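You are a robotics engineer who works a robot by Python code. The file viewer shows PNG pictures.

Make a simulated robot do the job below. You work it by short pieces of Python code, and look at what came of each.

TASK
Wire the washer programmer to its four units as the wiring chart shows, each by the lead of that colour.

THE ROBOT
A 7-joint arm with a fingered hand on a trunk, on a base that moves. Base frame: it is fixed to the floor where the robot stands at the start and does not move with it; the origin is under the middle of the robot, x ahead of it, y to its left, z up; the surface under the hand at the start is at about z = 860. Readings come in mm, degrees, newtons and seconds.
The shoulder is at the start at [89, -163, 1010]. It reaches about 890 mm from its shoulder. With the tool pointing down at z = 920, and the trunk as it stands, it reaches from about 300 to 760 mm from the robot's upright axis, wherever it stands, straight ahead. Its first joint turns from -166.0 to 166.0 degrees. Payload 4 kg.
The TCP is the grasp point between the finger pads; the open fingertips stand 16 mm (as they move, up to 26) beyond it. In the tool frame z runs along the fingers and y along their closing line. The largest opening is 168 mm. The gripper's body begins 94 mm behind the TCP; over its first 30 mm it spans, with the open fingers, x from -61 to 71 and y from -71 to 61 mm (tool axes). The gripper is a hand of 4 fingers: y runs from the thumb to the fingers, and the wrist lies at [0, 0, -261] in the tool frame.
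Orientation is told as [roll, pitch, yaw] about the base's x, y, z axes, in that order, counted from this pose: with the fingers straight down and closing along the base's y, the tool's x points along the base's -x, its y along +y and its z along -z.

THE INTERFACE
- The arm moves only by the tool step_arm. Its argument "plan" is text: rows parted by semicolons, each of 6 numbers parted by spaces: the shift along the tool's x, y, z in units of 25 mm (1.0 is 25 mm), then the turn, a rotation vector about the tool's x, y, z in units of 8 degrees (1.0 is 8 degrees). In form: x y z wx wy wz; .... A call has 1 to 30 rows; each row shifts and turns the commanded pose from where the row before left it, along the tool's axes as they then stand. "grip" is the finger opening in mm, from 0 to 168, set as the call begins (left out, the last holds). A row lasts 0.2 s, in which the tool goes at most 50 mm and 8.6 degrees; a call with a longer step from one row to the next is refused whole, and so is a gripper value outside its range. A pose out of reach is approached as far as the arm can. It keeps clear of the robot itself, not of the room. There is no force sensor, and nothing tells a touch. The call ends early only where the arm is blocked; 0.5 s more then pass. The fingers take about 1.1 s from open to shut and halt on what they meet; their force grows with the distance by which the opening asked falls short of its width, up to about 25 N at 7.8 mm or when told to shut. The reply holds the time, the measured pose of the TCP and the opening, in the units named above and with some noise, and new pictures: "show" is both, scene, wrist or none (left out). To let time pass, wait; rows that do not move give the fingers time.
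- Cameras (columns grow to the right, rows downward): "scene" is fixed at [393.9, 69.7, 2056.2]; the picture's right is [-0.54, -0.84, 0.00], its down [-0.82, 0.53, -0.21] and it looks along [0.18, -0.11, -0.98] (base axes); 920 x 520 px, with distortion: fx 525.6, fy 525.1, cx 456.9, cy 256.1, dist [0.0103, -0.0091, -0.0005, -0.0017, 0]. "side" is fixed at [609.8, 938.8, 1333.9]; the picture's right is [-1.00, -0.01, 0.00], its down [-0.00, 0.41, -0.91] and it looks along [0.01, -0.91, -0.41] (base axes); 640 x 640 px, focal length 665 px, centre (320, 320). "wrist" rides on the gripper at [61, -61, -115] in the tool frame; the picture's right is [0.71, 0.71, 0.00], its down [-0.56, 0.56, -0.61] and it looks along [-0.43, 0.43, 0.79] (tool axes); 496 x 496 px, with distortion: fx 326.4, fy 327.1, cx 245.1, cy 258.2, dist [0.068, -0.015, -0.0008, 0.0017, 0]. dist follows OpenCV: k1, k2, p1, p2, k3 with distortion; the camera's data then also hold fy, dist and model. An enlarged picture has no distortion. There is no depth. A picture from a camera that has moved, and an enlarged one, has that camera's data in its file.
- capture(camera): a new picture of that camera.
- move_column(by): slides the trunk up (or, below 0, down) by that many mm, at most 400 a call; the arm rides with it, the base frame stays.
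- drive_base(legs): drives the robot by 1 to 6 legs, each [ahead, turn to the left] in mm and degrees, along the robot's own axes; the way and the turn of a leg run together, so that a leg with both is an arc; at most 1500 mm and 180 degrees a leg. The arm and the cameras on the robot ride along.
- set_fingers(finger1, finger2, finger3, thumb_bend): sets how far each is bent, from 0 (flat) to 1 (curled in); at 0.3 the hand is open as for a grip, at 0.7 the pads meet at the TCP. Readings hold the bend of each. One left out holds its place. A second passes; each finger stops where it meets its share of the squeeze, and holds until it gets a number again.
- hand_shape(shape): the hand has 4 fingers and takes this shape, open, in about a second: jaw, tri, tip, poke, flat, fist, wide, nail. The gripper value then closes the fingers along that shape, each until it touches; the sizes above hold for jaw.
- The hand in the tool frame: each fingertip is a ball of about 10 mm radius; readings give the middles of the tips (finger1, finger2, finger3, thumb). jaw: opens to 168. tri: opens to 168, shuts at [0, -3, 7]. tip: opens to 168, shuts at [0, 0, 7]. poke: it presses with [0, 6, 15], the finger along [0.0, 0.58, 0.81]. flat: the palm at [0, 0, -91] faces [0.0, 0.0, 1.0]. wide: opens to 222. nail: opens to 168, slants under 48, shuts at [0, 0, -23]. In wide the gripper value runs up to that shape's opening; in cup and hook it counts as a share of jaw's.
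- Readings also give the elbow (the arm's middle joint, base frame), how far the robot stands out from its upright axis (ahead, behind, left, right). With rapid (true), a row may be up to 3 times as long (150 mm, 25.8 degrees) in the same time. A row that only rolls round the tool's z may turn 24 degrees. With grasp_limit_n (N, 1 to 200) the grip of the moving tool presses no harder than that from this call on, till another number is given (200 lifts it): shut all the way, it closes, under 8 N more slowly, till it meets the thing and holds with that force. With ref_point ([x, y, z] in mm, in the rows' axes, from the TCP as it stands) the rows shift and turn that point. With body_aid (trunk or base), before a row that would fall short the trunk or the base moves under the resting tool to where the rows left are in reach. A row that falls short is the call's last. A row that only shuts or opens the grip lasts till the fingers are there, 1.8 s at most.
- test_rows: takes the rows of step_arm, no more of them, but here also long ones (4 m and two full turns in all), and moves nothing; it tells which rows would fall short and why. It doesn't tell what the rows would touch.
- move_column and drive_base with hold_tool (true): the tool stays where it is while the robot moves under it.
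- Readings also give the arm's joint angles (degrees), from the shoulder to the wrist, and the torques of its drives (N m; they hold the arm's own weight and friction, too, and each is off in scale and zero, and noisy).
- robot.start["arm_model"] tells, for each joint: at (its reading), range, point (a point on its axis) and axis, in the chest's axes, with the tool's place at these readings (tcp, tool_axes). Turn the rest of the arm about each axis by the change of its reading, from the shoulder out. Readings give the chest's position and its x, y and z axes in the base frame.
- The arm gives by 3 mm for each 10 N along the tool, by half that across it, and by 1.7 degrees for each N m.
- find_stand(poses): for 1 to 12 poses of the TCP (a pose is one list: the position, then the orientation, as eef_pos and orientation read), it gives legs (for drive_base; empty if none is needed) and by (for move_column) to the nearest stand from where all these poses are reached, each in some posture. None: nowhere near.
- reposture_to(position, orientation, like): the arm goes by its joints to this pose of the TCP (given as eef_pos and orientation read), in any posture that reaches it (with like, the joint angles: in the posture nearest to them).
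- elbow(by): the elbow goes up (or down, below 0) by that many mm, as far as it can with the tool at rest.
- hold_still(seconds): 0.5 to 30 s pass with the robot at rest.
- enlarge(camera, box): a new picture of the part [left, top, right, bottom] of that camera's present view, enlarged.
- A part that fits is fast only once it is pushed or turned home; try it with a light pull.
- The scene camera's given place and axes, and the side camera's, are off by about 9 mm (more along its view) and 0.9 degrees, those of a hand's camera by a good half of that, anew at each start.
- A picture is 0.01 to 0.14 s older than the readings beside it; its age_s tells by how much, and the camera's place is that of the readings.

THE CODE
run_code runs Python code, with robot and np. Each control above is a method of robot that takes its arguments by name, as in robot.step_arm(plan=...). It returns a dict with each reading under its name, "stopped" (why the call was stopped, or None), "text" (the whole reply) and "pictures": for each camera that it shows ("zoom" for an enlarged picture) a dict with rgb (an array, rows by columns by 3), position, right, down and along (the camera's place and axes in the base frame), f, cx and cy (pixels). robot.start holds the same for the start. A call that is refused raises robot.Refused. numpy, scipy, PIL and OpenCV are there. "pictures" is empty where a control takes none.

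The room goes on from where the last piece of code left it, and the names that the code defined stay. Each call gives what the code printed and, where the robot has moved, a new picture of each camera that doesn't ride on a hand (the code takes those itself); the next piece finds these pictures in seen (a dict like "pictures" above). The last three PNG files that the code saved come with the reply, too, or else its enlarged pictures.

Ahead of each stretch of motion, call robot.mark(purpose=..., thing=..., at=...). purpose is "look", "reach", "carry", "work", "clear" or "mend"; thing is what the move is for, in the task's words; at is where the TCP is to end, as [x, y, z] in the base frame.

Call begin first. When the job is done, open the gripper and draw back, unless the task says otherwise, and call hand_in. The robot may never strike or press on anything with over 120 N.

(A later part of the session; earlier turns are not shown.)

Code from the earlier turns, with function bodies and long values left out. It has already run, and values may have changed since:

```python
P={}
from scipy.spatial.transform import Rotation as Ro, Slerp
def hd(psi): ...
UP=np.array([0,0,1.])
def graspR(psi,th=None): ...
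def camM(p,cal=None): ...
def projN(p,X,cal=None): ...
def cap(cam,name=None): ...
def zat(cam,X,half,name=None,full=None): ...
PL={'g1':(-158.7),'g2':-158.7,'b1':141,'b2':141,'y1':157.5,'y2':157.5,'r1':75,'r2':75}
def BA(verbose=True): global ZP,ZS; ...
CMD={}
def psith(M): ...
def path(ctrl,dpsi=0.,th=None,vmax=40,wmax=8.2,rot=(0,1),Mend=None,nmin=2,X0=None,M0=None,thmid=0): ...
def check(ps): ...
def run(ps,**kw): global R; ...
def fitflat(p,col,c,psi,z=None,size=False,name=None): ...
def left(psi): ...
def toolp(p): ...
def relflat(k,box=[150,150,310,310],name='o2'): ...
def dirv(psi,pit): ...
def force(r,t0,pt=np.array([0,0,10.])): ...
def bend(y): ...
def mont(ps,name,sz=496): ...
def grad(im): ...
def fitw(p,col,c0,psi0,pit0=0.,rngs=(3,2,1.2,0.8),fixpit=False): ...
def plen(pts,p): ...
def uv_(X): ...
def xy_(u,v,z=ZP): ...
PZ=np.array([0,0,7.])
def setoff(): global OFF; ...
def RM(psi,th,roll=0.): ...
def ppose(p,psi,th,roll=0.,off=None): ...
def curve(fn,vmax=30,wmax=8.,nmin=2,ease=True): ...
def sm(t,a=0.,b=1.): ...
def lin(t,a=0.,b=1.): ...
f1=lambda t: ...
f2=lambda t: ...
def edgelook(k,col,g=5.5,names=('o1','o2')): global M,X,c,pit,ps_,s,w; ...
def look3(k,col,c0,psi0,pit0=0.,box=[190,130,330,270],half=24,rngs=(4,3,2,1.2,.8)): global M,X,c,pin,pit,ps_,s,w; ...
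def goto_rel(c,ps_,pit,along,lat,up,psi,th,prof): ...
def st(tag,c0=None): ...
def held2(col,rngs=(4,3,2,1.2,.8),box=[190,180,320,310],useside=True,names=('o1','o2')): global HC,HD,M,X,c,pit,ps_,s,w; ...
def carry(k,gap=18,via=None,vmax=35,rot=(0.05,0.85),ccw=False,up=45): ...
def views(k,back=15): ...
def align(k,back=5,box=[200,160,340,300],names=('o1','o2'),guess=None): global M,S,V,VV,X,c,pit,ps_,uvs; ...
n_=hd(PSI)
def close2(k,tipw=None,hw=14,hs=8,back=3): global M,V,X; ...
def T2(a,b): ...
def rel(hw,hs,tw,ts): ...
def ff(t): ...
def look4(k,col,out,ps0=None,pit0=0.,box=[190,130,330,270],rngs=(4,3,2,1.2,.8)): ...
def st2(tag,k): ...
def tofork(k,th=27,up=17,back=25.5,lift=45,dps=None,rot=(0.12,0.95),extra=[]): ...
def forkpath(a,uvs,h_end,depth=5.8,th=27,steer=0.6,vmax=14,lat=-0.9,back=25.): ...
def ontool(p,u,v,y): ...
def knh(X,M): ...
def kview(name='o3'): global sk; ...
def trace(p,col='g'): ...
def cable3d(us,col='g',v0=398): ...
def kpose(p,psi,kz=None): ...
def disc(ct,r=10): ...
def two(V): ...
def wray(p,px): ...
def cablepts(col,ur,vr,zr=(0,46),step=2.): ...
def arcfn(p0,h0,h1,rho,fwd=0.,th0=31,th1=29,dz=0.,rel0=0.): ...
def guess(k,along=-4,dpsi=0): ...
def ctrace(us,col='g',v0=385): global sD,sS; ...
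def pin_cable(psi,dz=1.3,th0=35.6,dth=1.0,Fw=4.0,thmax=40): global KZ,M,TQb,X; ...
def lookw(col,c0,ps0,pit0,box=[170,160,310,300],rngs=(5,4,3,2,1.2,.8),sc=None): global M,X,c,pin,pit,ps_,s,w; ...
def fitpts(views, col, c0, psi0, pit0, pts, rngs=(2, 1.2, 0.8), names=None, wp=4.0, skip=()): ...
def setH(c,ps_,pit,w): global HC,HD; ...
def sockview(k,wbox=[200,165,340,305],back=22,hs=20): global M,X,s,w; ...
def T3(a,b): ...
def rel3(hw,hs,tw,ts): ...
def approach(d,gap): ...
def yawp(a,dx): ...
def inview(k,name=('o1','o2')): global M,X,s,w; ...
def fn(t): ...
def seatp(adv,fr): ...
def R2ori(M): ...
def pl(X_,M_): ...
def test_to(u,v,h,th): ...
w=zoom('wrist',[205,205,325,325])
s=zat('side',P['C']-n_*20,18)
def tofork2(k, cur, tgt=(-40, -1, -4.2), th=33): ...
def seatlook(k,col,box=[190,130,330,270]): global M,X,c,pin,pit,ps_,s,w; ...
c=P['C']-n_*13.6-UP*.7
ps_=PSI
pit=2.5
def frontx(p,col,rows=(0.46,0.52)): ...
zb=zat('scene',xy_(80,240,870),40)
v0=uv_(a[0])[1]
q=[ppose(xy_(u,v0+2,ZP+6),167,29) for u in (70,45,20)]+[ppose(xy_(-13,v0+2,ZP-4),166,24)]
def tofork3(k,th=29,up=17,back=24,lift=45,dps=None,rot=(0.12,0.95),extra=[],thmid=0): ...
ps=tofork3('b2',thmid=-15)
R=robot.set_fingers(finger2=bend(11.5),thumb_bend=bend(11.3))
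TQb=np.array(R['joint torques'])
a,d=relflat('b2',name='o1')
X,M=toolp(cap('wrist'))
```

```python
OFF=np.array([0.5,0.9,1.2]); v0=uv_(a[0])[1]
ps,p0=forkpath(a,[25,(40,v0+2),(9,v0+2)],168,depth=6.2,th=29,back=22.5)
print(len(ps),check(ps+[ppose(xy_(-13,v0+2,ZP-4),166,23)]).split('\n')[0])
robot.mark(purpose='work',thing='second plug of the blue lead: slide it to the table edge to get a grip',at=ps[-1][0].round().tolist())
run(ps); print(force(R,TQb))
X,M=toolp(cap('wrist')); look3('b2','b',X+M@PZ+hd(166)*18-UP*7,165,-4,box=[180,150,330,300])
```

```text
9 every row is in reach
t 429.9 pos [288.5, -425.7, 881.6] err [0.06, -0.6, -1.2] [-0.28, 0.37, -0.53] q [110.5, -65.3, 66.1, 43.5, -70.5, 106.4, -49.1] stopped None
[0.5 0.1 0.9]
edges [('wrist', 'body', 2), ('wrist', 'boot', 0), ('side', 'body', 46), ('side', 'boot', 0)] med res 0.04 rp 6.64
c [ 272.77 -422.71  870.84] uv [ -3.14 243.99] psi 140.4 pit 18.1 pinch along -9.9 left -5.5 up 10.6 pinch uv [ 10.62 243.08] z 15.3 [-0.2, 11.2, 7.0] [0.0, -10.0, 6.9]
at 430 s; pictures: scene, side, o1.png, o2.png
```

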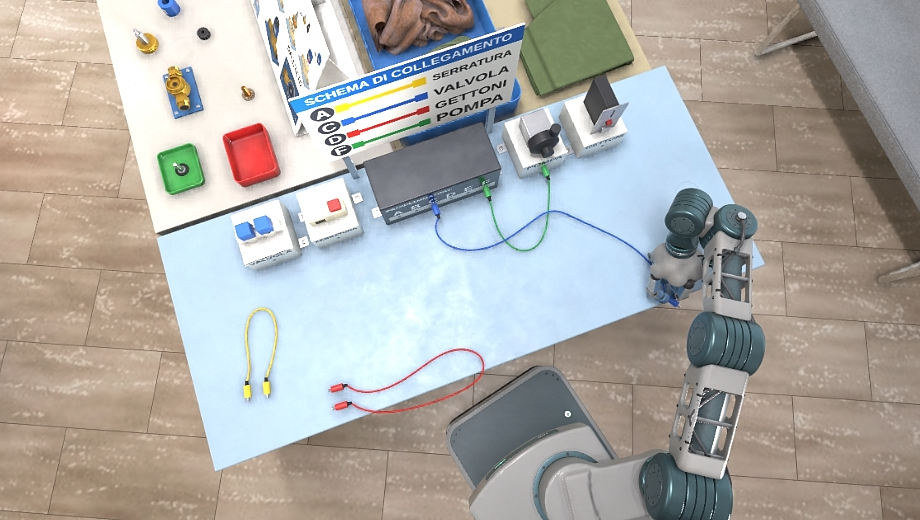

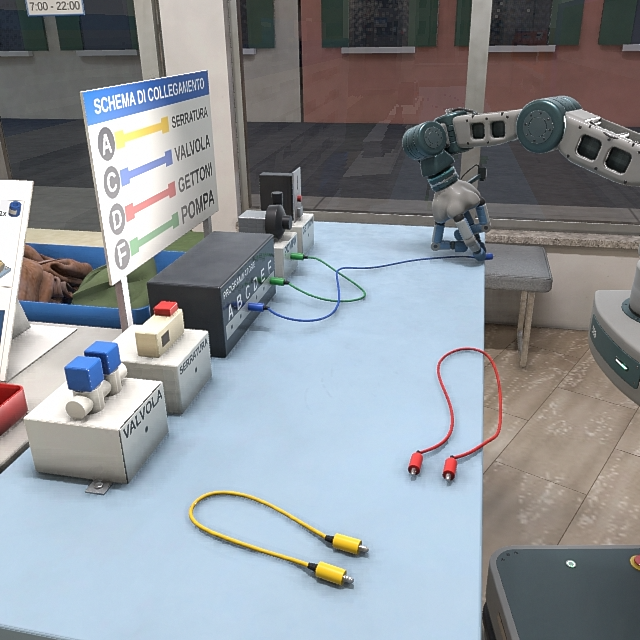

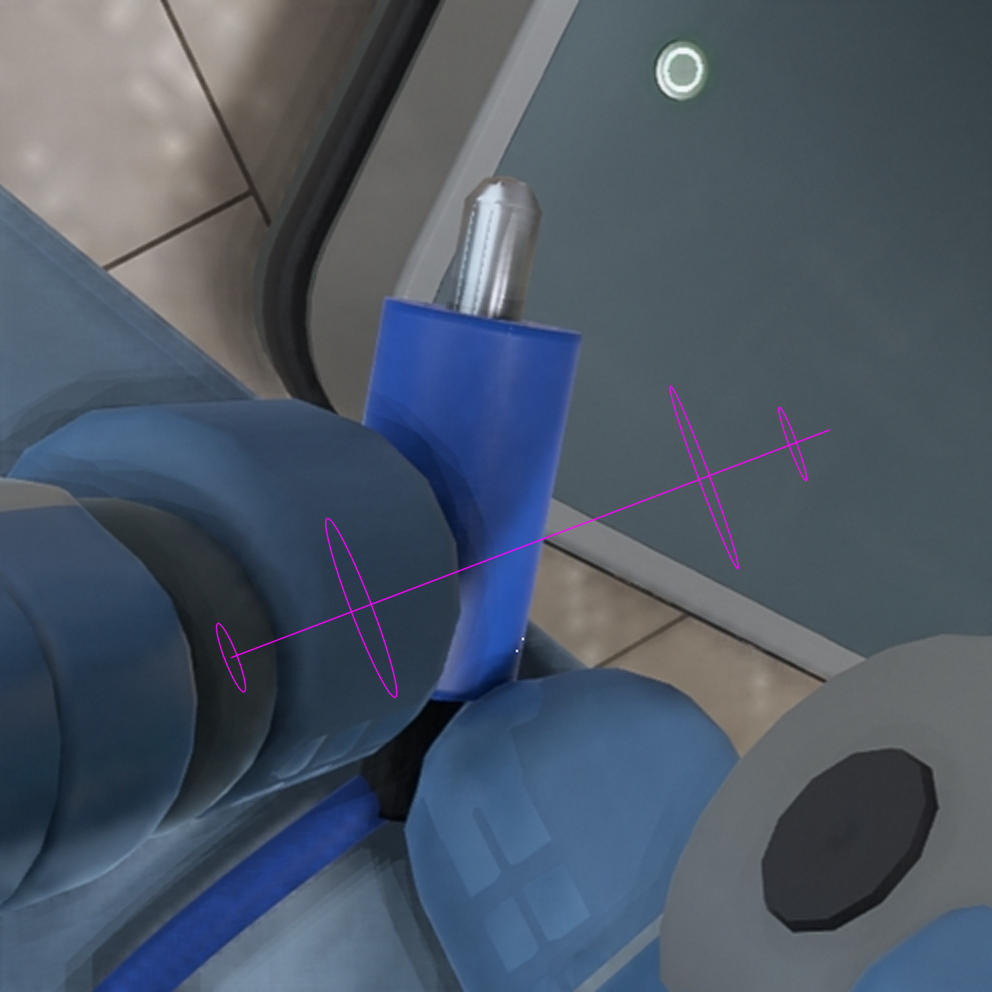

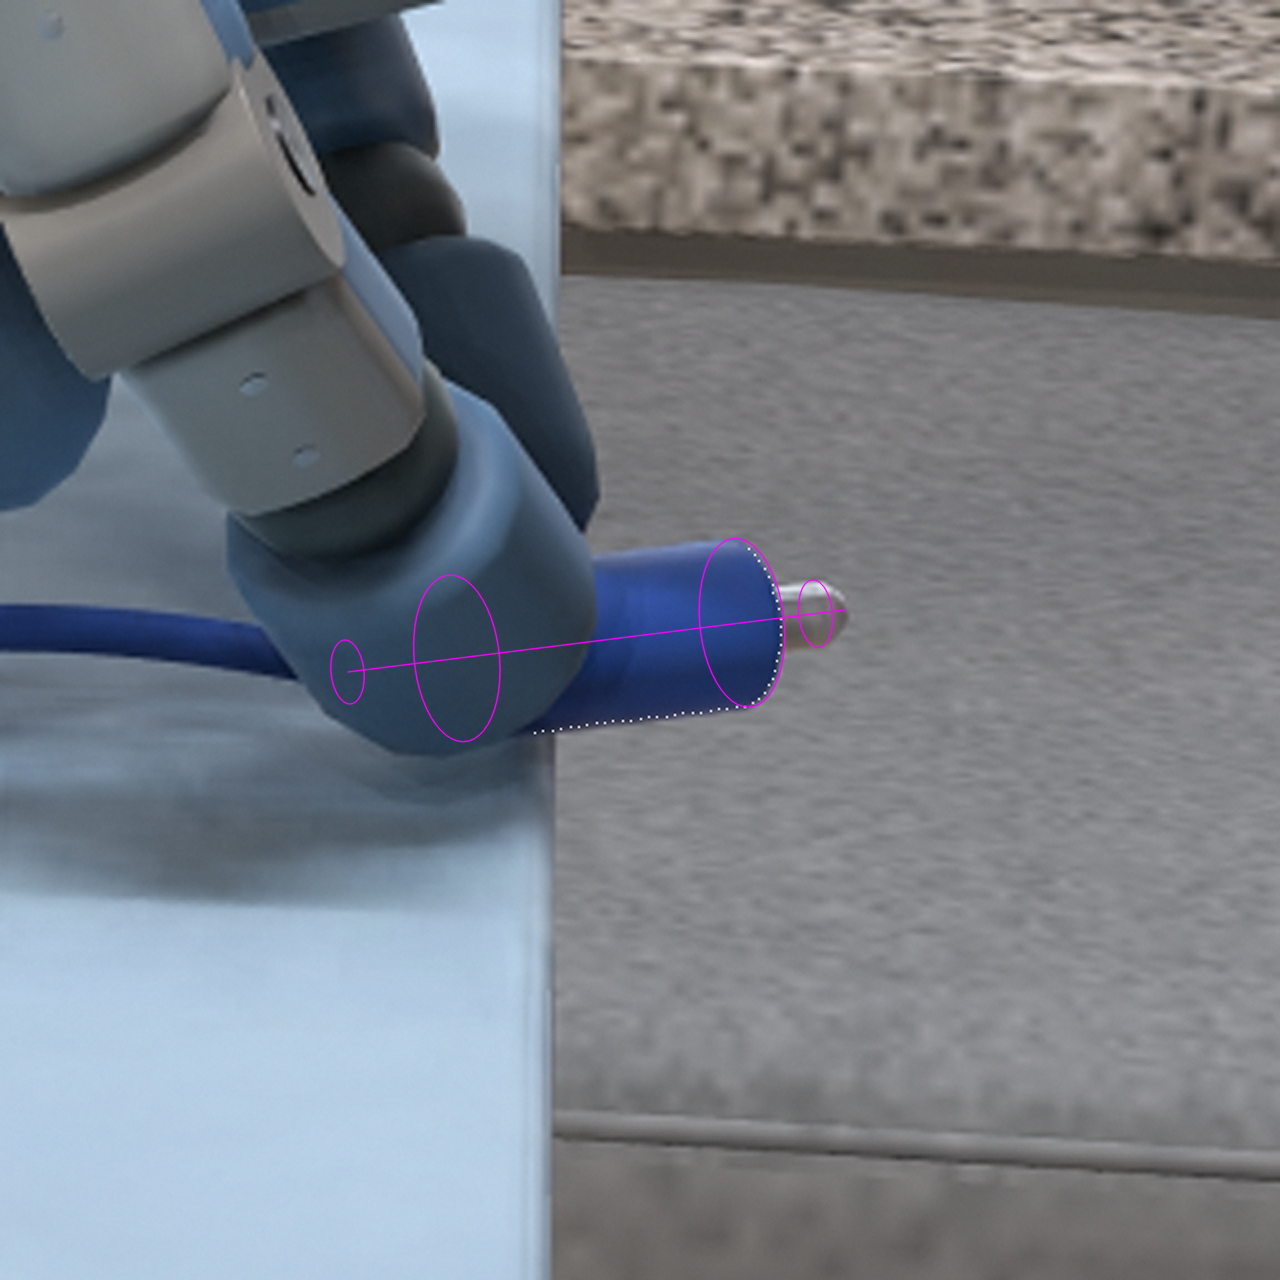

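```python
X,M=toolp(cap('wrist')); look3('b2','b',X+M@PZ+hd(190)*16-UP*8.5,195,0,box=[180,150,330,300],rngs=(6,5,4,3,2,1.2,.8))
zb=zat('scene',xy_(170,400,870),90,'o3')
```

```text
edges [('wrist', 'body', 72), ('wrist', 'boot', 8), ('side', 'body', 33), ('side', 'boot', 0)] med res 0.047 rp 6.79
c [ 272.66 -428.87  868.81] uv [ -1.92 237.95] psi 196.6 pit -0.8 pinch along -13.6 left 1.6 up 8.8 pinch uv [ 10.62 243.08] z 15.3 [-0.2, 11.2, 7.0] [0.0, -10.0, 6.9]
at 430 s; pictures: o1.png, o2.png, o3.png
```

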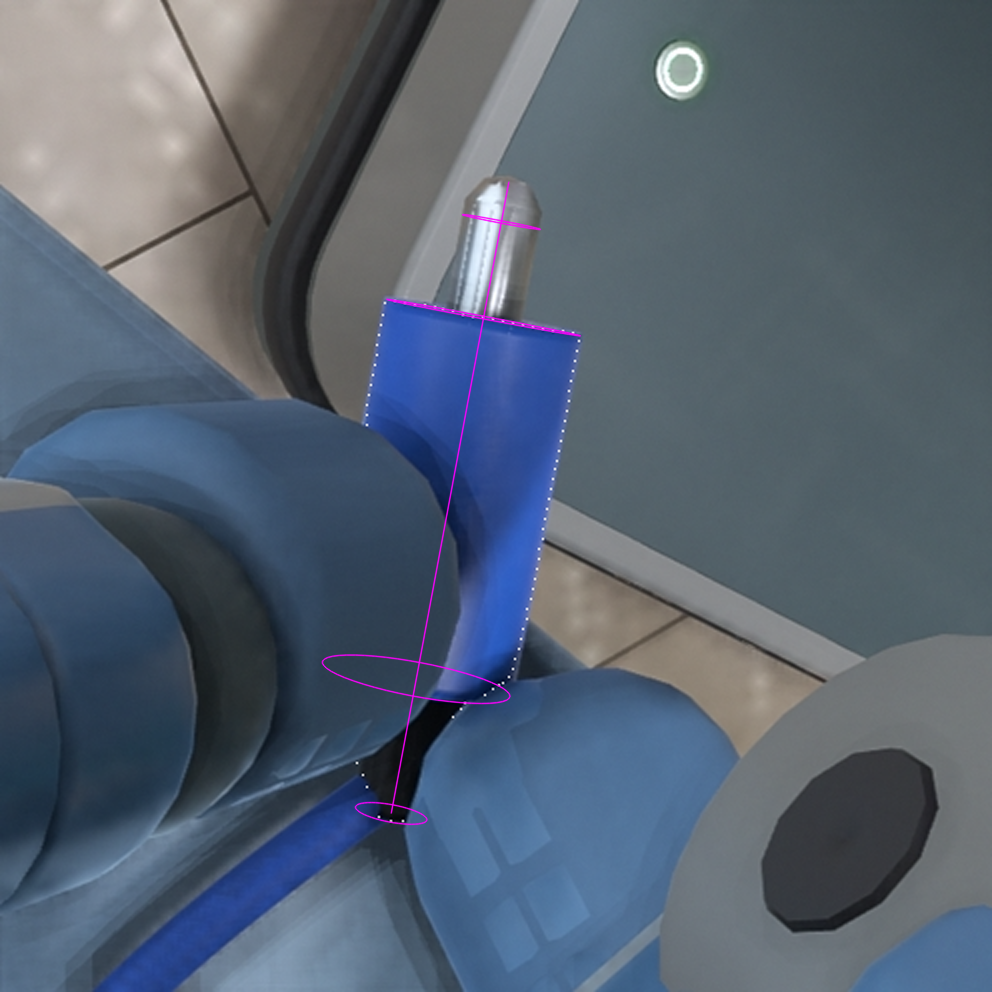

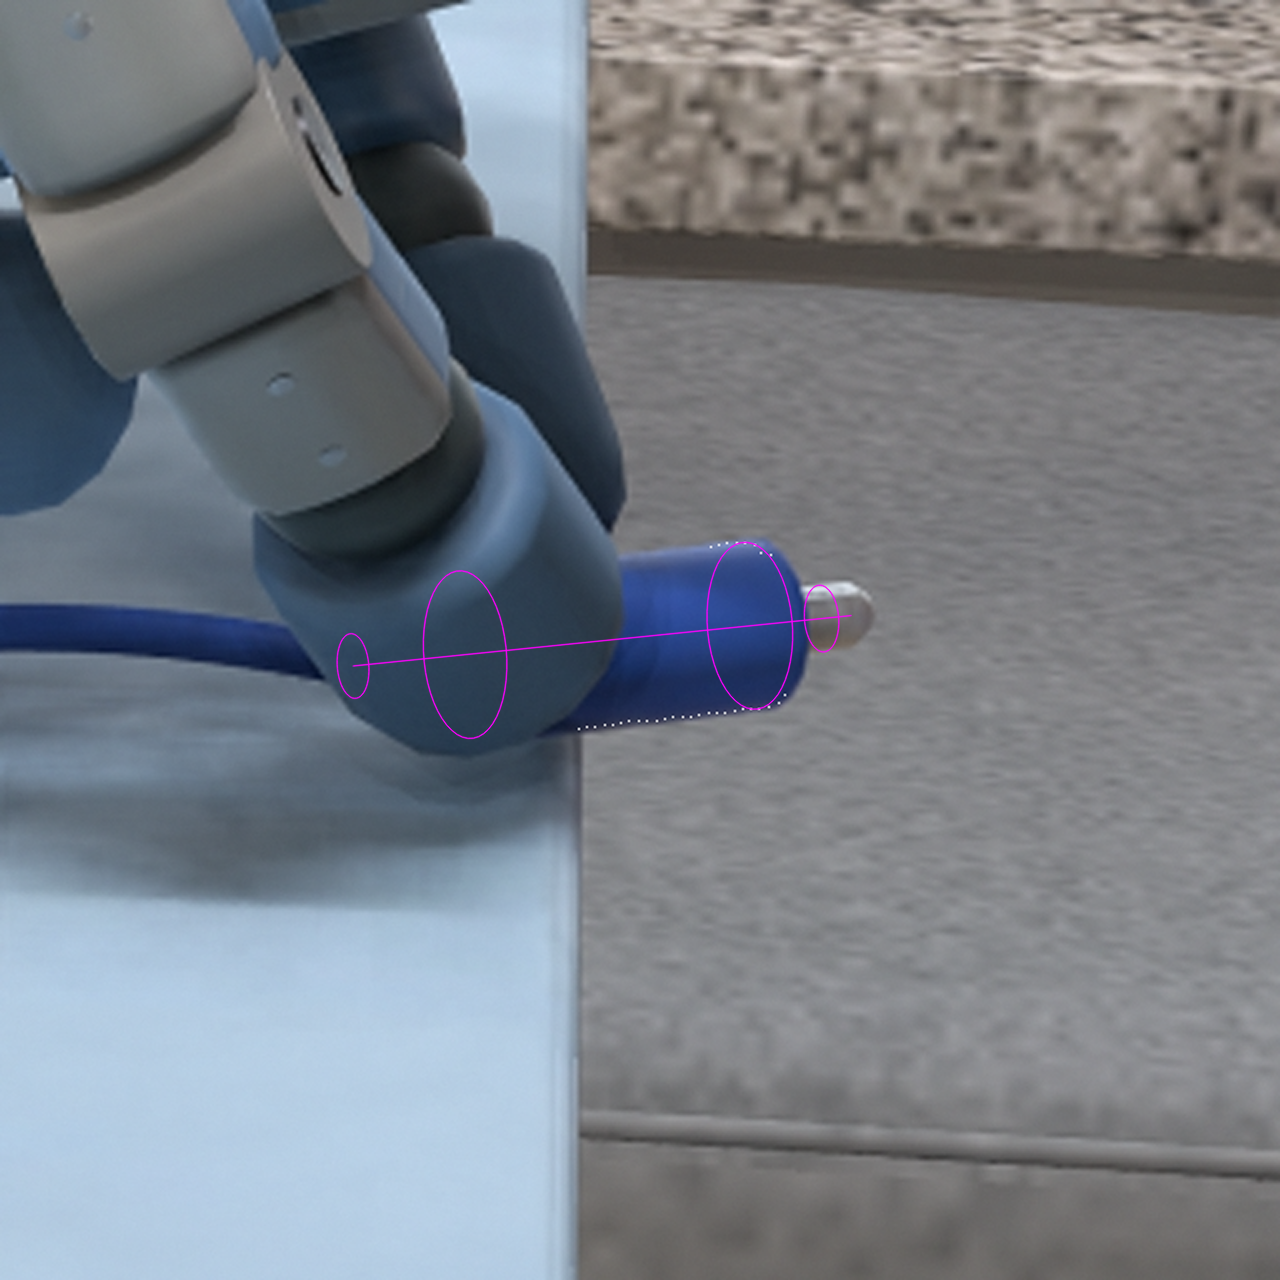

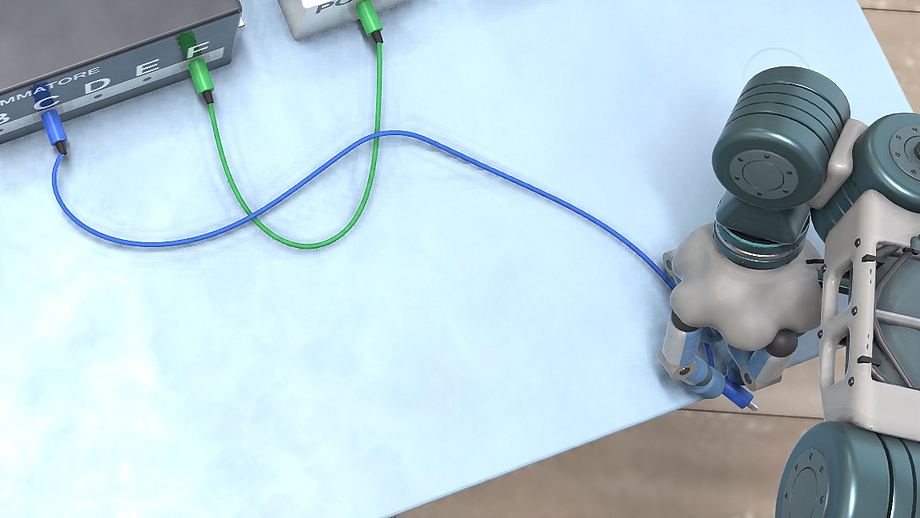

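```python
pc=CMD['X']+CMD['M']@PZ; o_=hd(167.55); lf=left(167.55)
q=[(pc+o_*a_+lf*b_+UP*c_-graspR(h,29)@PZ,graspR(h,29)) for a_,b_,c_,h in [(0,1.2,-1.5,167.5),(1,2.8,-2.5,166.5),(3,4,-2.5,166)]]
run(q); print(force(R,TQb))
look3('b2','b',c+o_*7,182,-3,box=[180,150,330,300],rngs=(7,6,5,4,3,2,1.2,.8))
```

```text
t 431.1 pos [285.1, -427.6, 880.7] err [0.47, 0.86, 0.4] [-0.35, 0.4, -0.16] q [110.5, -64.5, 66.2, 43.4, -70.1, 106.2, -48.9] stopped None
[1.4 1.1 3.7]
edges [('wrist', 'body', 69), ('wrist', 'boot', 9), ('side', 'body', 42), ('side', 'boot', 0)] med res 0.061 rp 6.68
c [ 270.03 -430.7   868.5 ] uv [ -4.09 235.6 ] psi 194.4 pit -0.2 pinch along -13.5 left 1.6 up 7.2 pinch uv [  8.67 240.24] z 13.2 [0.6, 10.5, 7.1] [0.2, -11.4, 7.6]
at 431 s; pictures: scene, side, o1.png, o2.png
```

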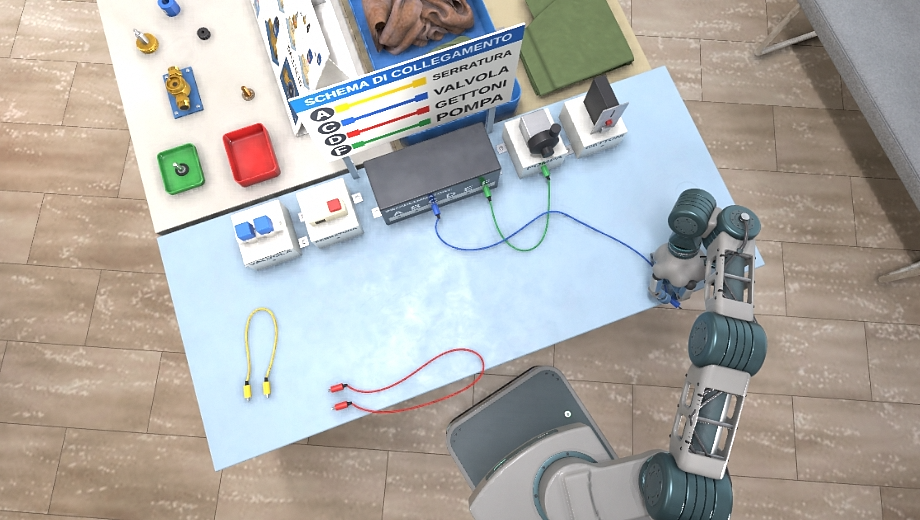

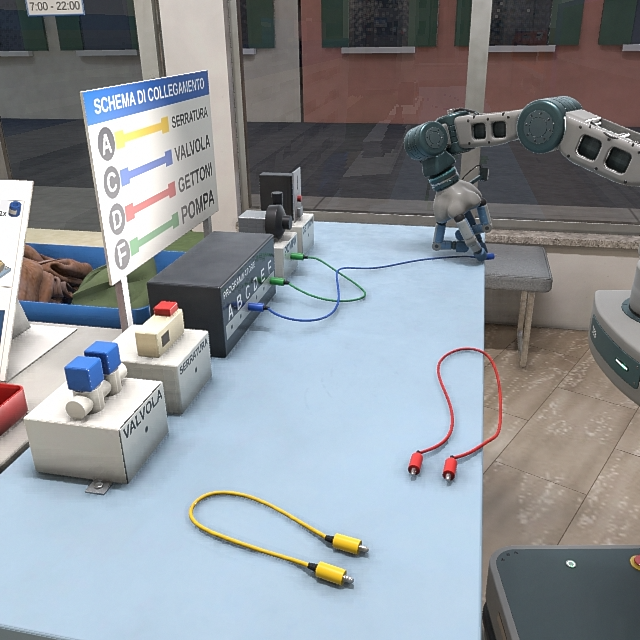

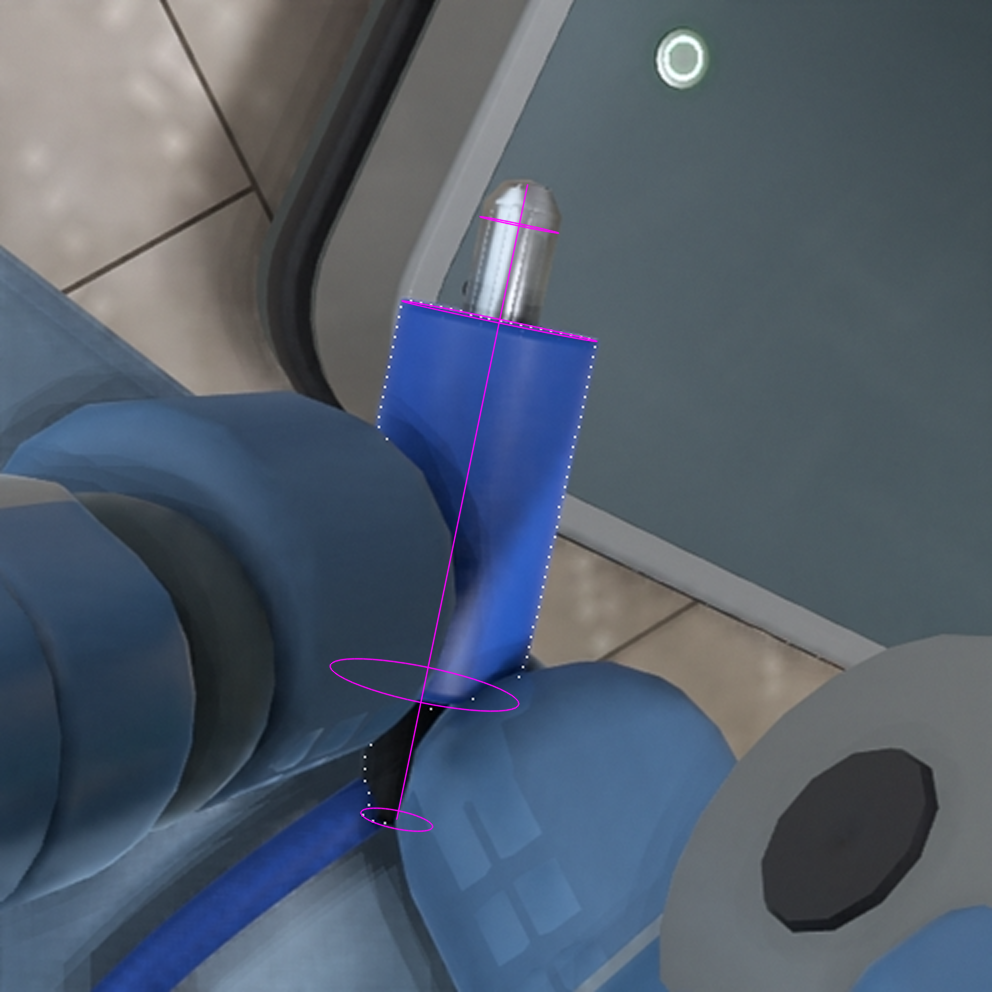

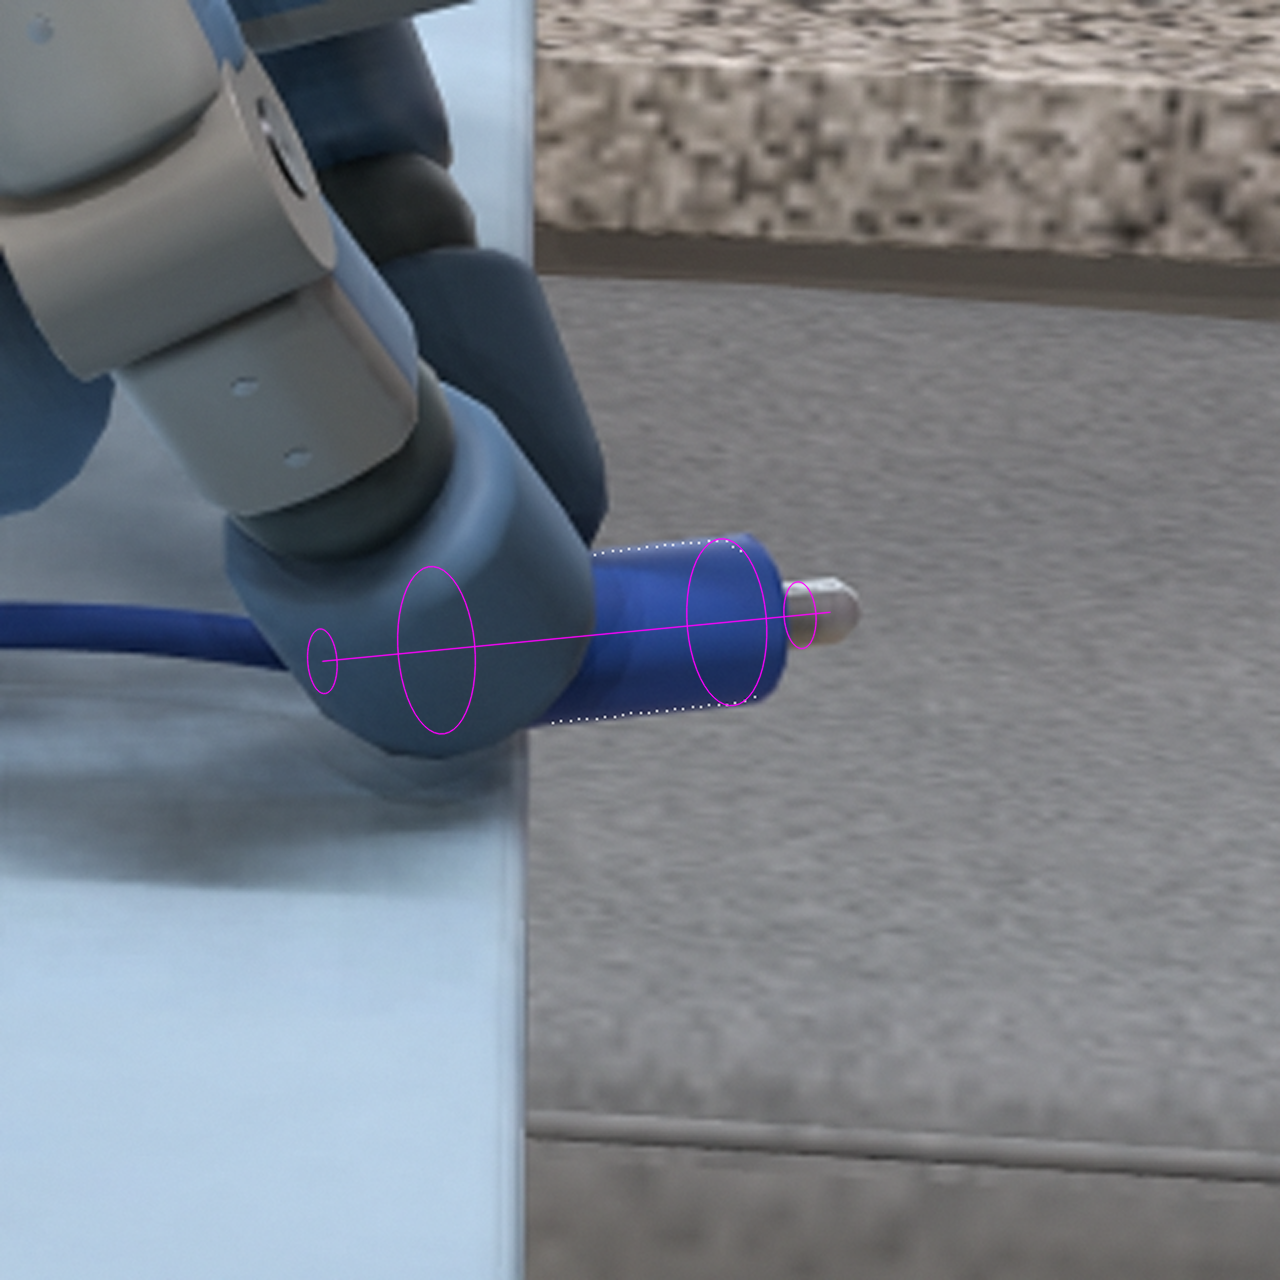

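```python
def rigid(c0,c1,dpsi,n,dz=0.):
    X0=CMD['X'].copy(); M0=CMD['M'].copy(); X_,M_=toolp(cap('wrist')); off=X0-X_; out=[]
    for t in np.linspace(0,1,n+1)[1:]:
        Rz=Ro.from_euler('z',dpsi*t,degrees=True).as_matrix(); tt=t**1.5
        u0,v0=uv_(c0); u1,v1=uv_(c1); ct=xy_(u0+(u1-u0)*tt,v0+(v1-v0)*t,c0[2])
        out.append((ct+Rz@(X0-off-c0)+off+UP*dz*t,Rz@M0))
    return out
q=rigid(c,xy_(-9.5,252,c[2]),-18,4,dz=0.8); print(check(q).split('\n')[0])
run(q); print(force(R,TQb))
look3('b2','b',xy_(-9.5,252,c[2]),177,-1,box=[180,150,330,300],rngs=(6,5,4,3,2,1.2,.8))
```

```text
every row is in reach
t 432.4 pos [281.9, -417.7, 880.9] err [-0.46, -1.19, -0.2] [-0.06, 0.39, -0.25] q [109.6, -60.4, 61.7, 51.7, -61.0, 99.7, -44.1] stopped None
[ 0.2 -0.2  1.7]
edges [('wrist', 'body', 71), ('wrist', 'boot', 15), ('side', 'body', 55), ('side', 'boot', 0)] med res 0.029 rp 6.74
c [ 266.09 -413.89  867.68] uv [-11.56 251.16] psi 177.2 pit -5.1 pinch along -14.5 left 1.4 up 6.4 pinch uv [  2.39 252.08] z 12.9 [0.2, 13.2, 7.6] [0.2, -11.4, 7.6]
at 432 s; pictures: scene, side, o1.png, o2.png
```

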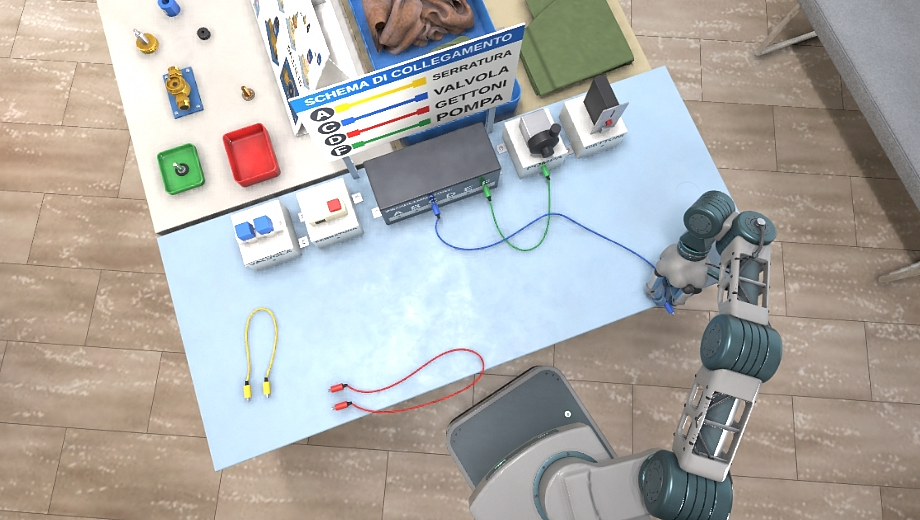

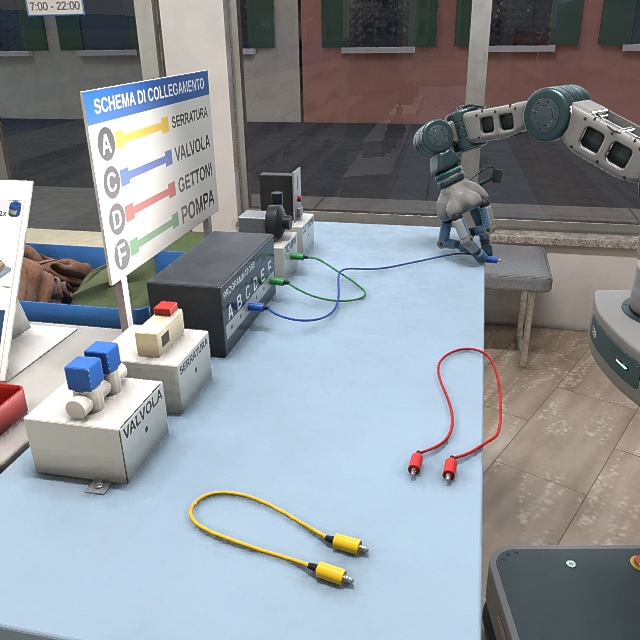

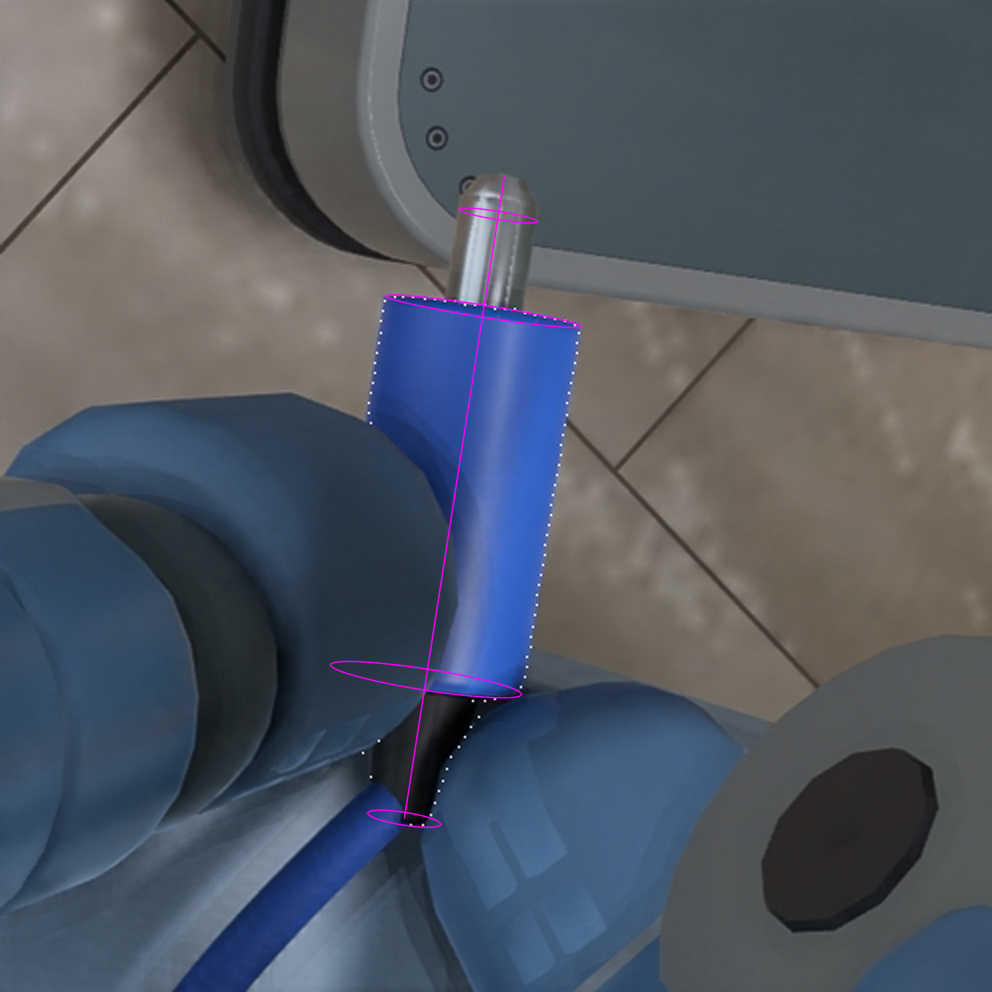

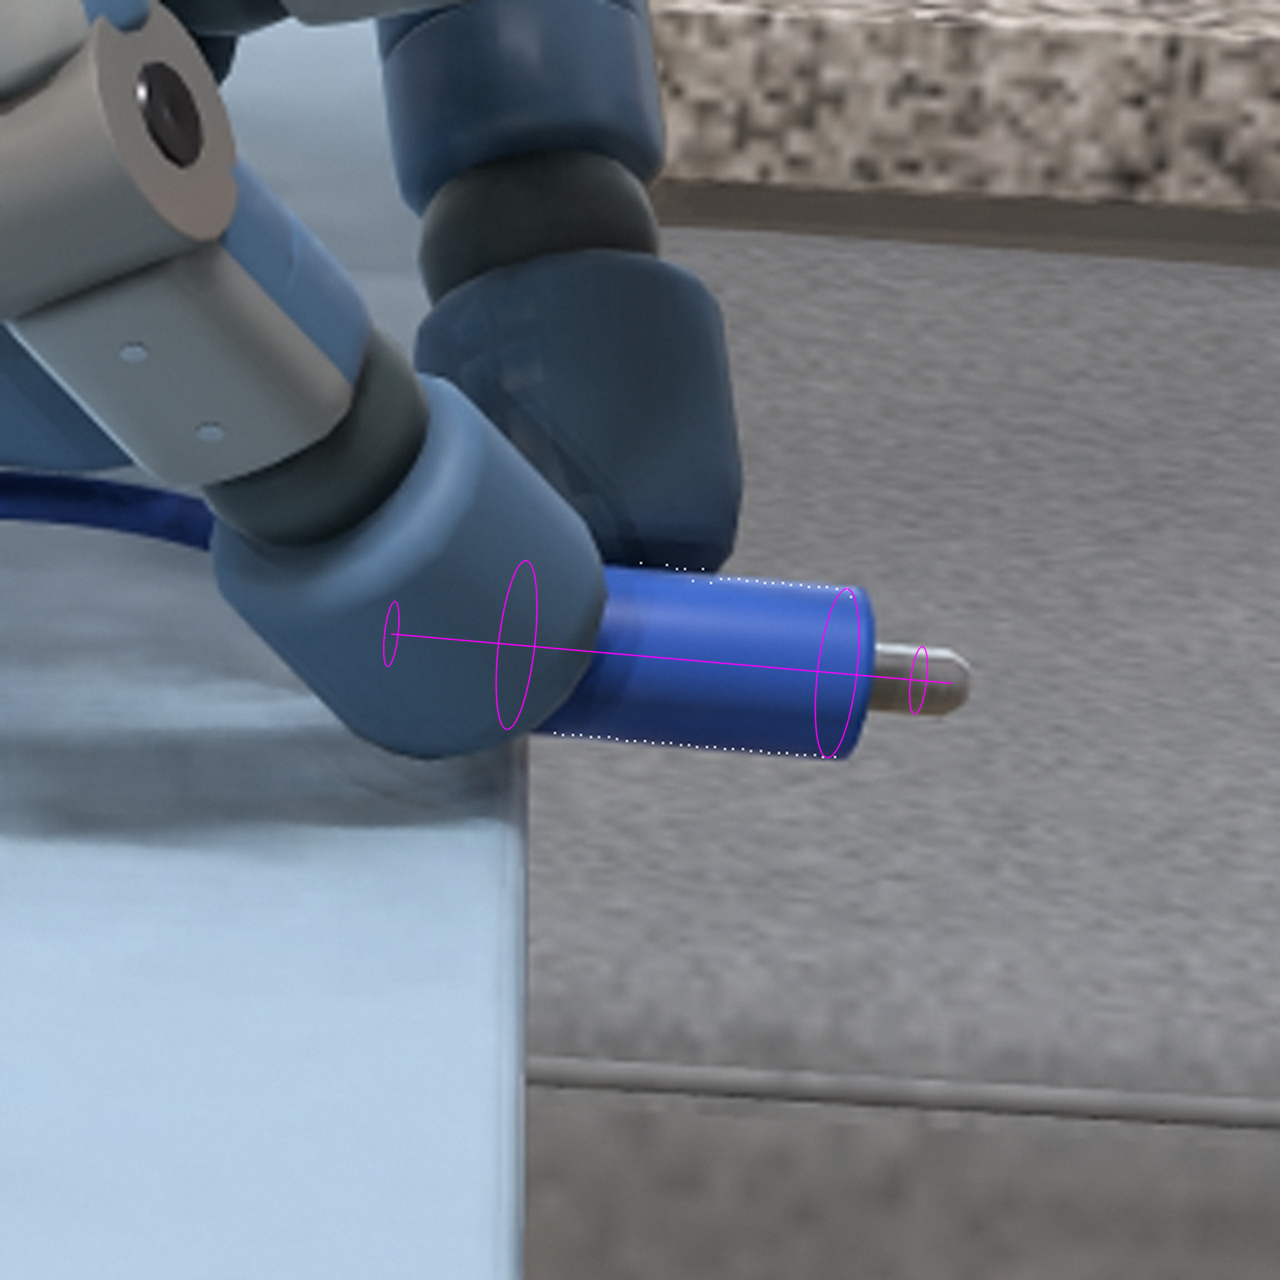

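```python
run([(CMD['X']-hd(170)*1.6,CMD['M'])])
R=robot.set_fingers(finger2=bend(21),thumb_bend=bend(20)); TQb=np.array(R['joint torques'])
look3('b2','b',c-hd(170)*1.5-UP*1,182,-12,box=[170,140,330,300],rngs=(7,6,5,4,3,2,1.2,.8))
```

```text
t 433.0 pos [283.9, -416.3, 882.1] err [-0.04, 0.48, 1.0] [-0.19, 0.36, -0.41] q [109.2, -60.2, 61.6, 51.8, -60.7, 99.6, -44.1] stopped None
edges [('wrist', 'body', 10), ('wrist', 'boot', 0), ('side', 'body', 98), ('side', 'boot', 34)] med res 0.041 rp 6.59
c [ 259.76 -412.    854.09] uv [-18.14 251.65] psi 197.8 pit -37.3 pinch along -27.3 left 9.9 up 6.5 pinch uv [  2.23 252.06] z 13.3 [0.3, 19.6, 6.6] [-0.2, -19.2, 7.5]
at 434 s; pictures: scene, side, o1.png, o2.png
```

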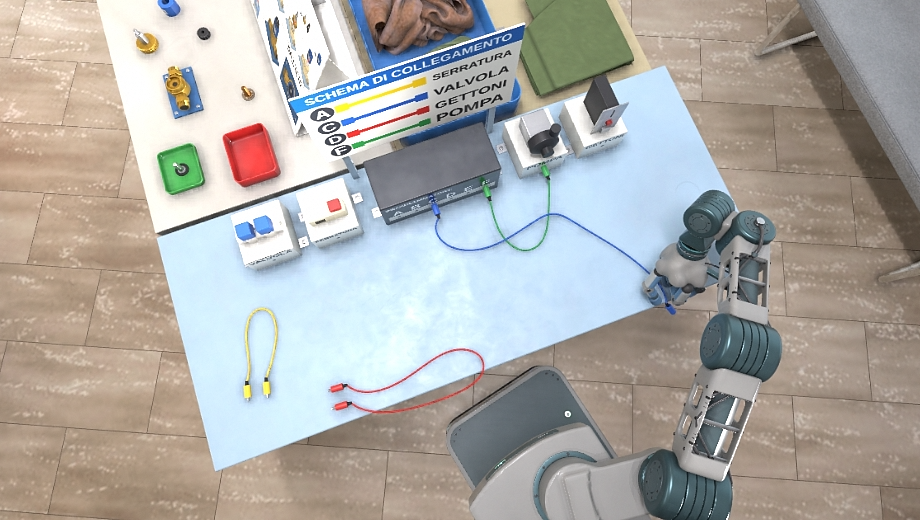

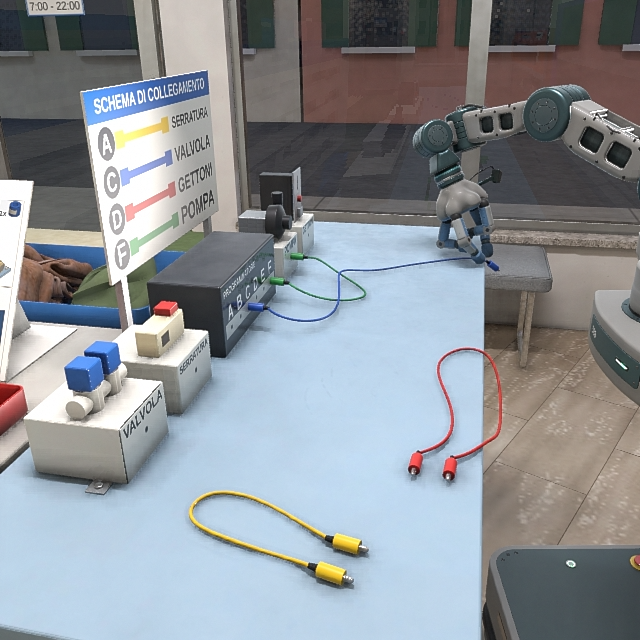

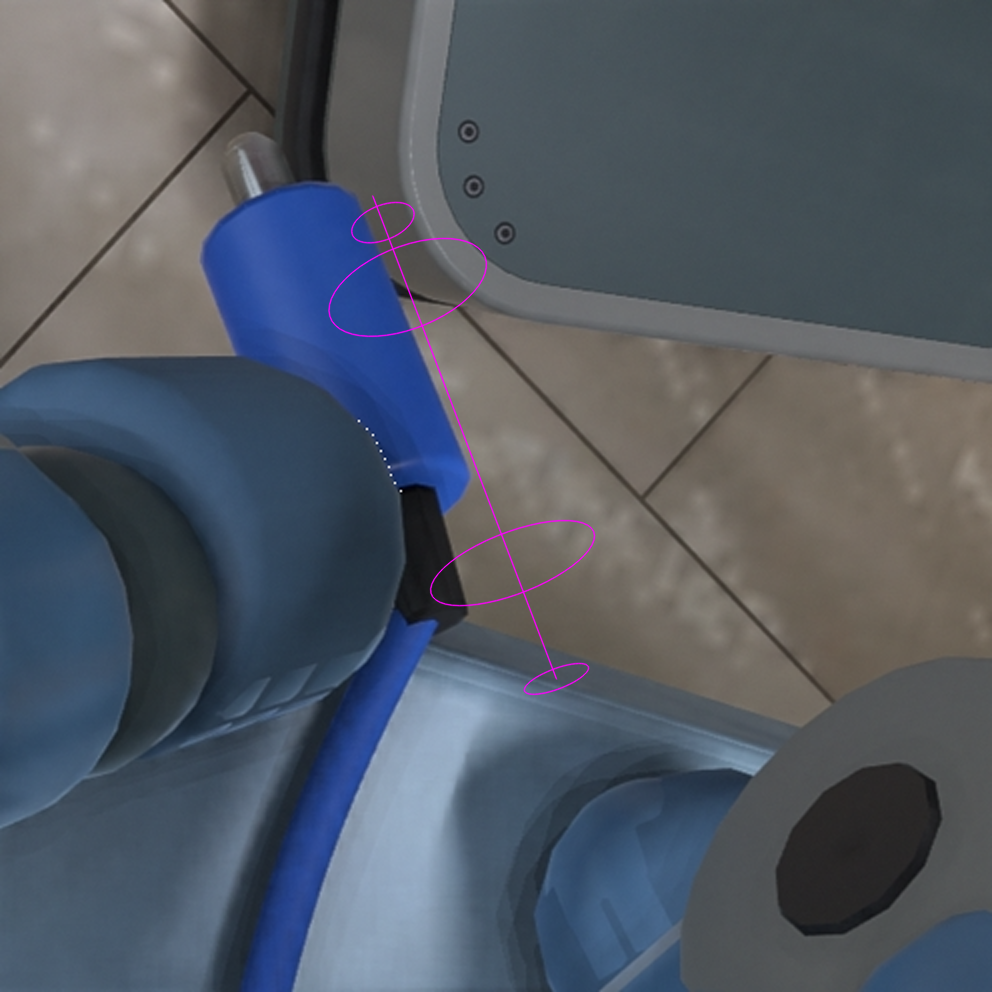

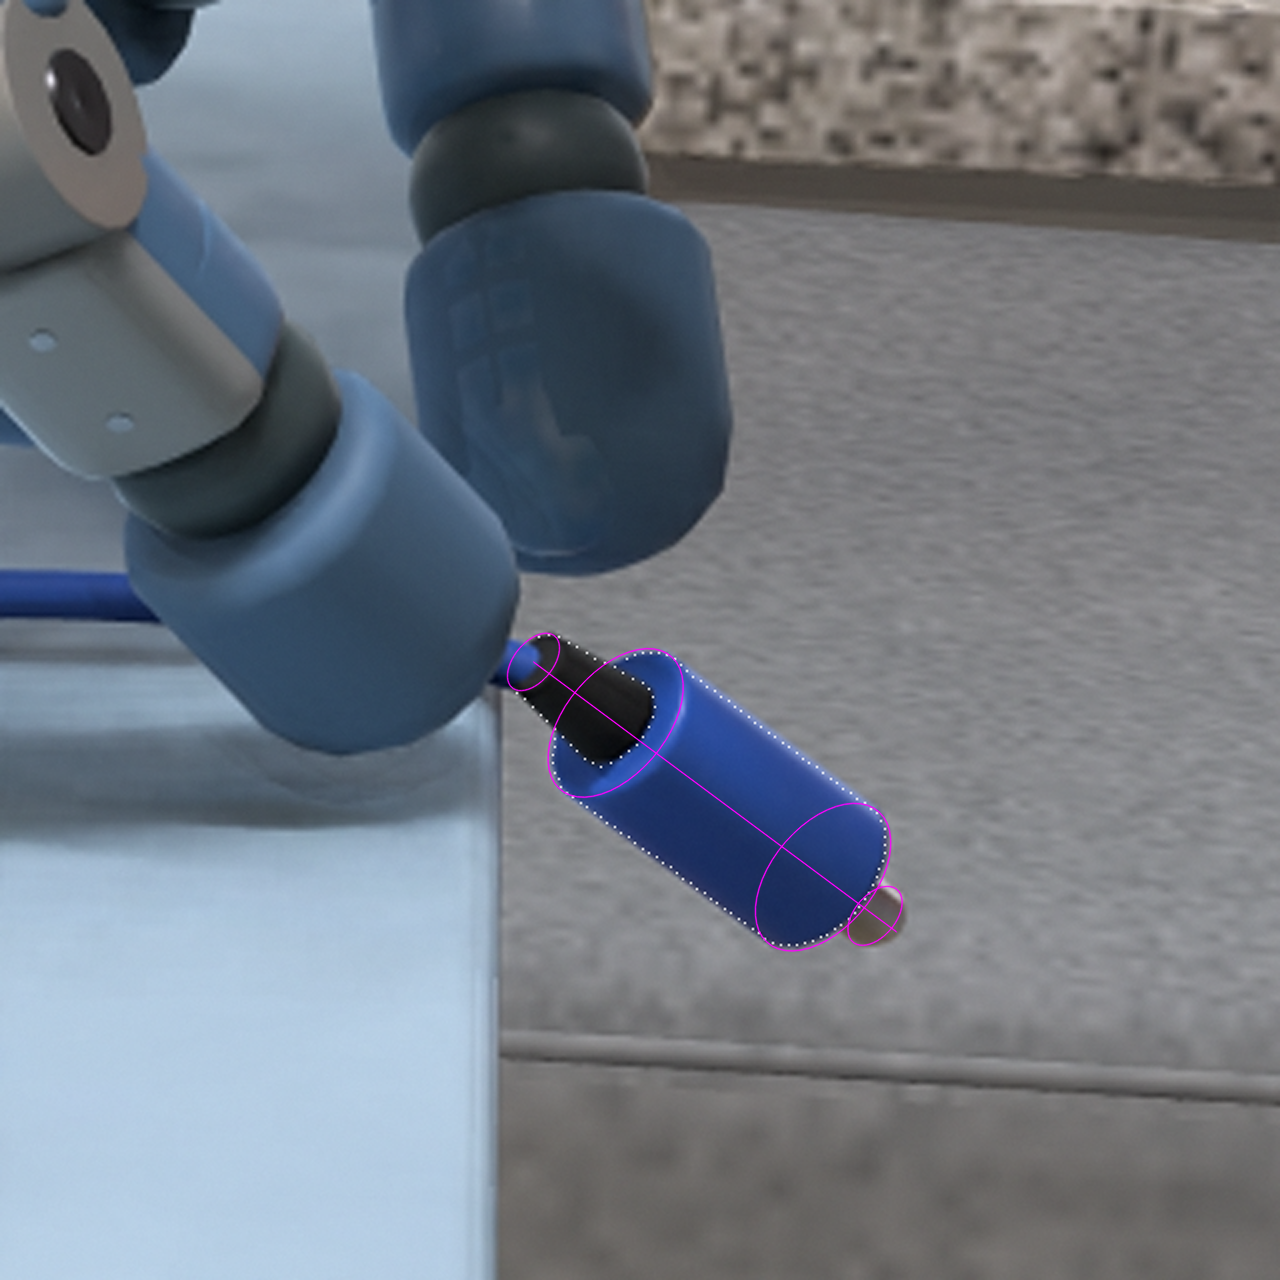

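```python
vr=c-camM(s)[1]; vr/=np.linalg.norm(vr)
best=[]
for t in (6,9,12,15):
    cc=c+vr*t; print(t,projN(w,cc+dirv(ps_,pit)*22)*2, projN(w,cc-dirv(ps_,pit)*22.8)*2)
c1,p1,t1=fitpts([w,s],'b',c+vr*10,ps_,pit,[(0,22,(243,140)),(0,-22.8,(437,616)),(1,22,(888,926)),(1,-22.8,(533,662))],rngs=(3,2,1.2,.8),names=('o1','o2'))
print(c1,uv_(c1),p1,t1)
```

```text
6 [[303.82 167.05]] [[482.51 649.56]]
9 [[269.7  153.06]] [[445.83 635.23]]
12 [[235.48 139.02]] [[409.03 620.85]]
15 [[201.14 124.94]] [[372.1  606.43]]
rp 6.71 side shift 0.7 psi 200.2 pit -37.1
[ 256.81 -421.8   850.54] [-18.92 241.44] 200.18083037725467 -37.09109917921615
at 434 s; pictures: o1.png, o2.png
```

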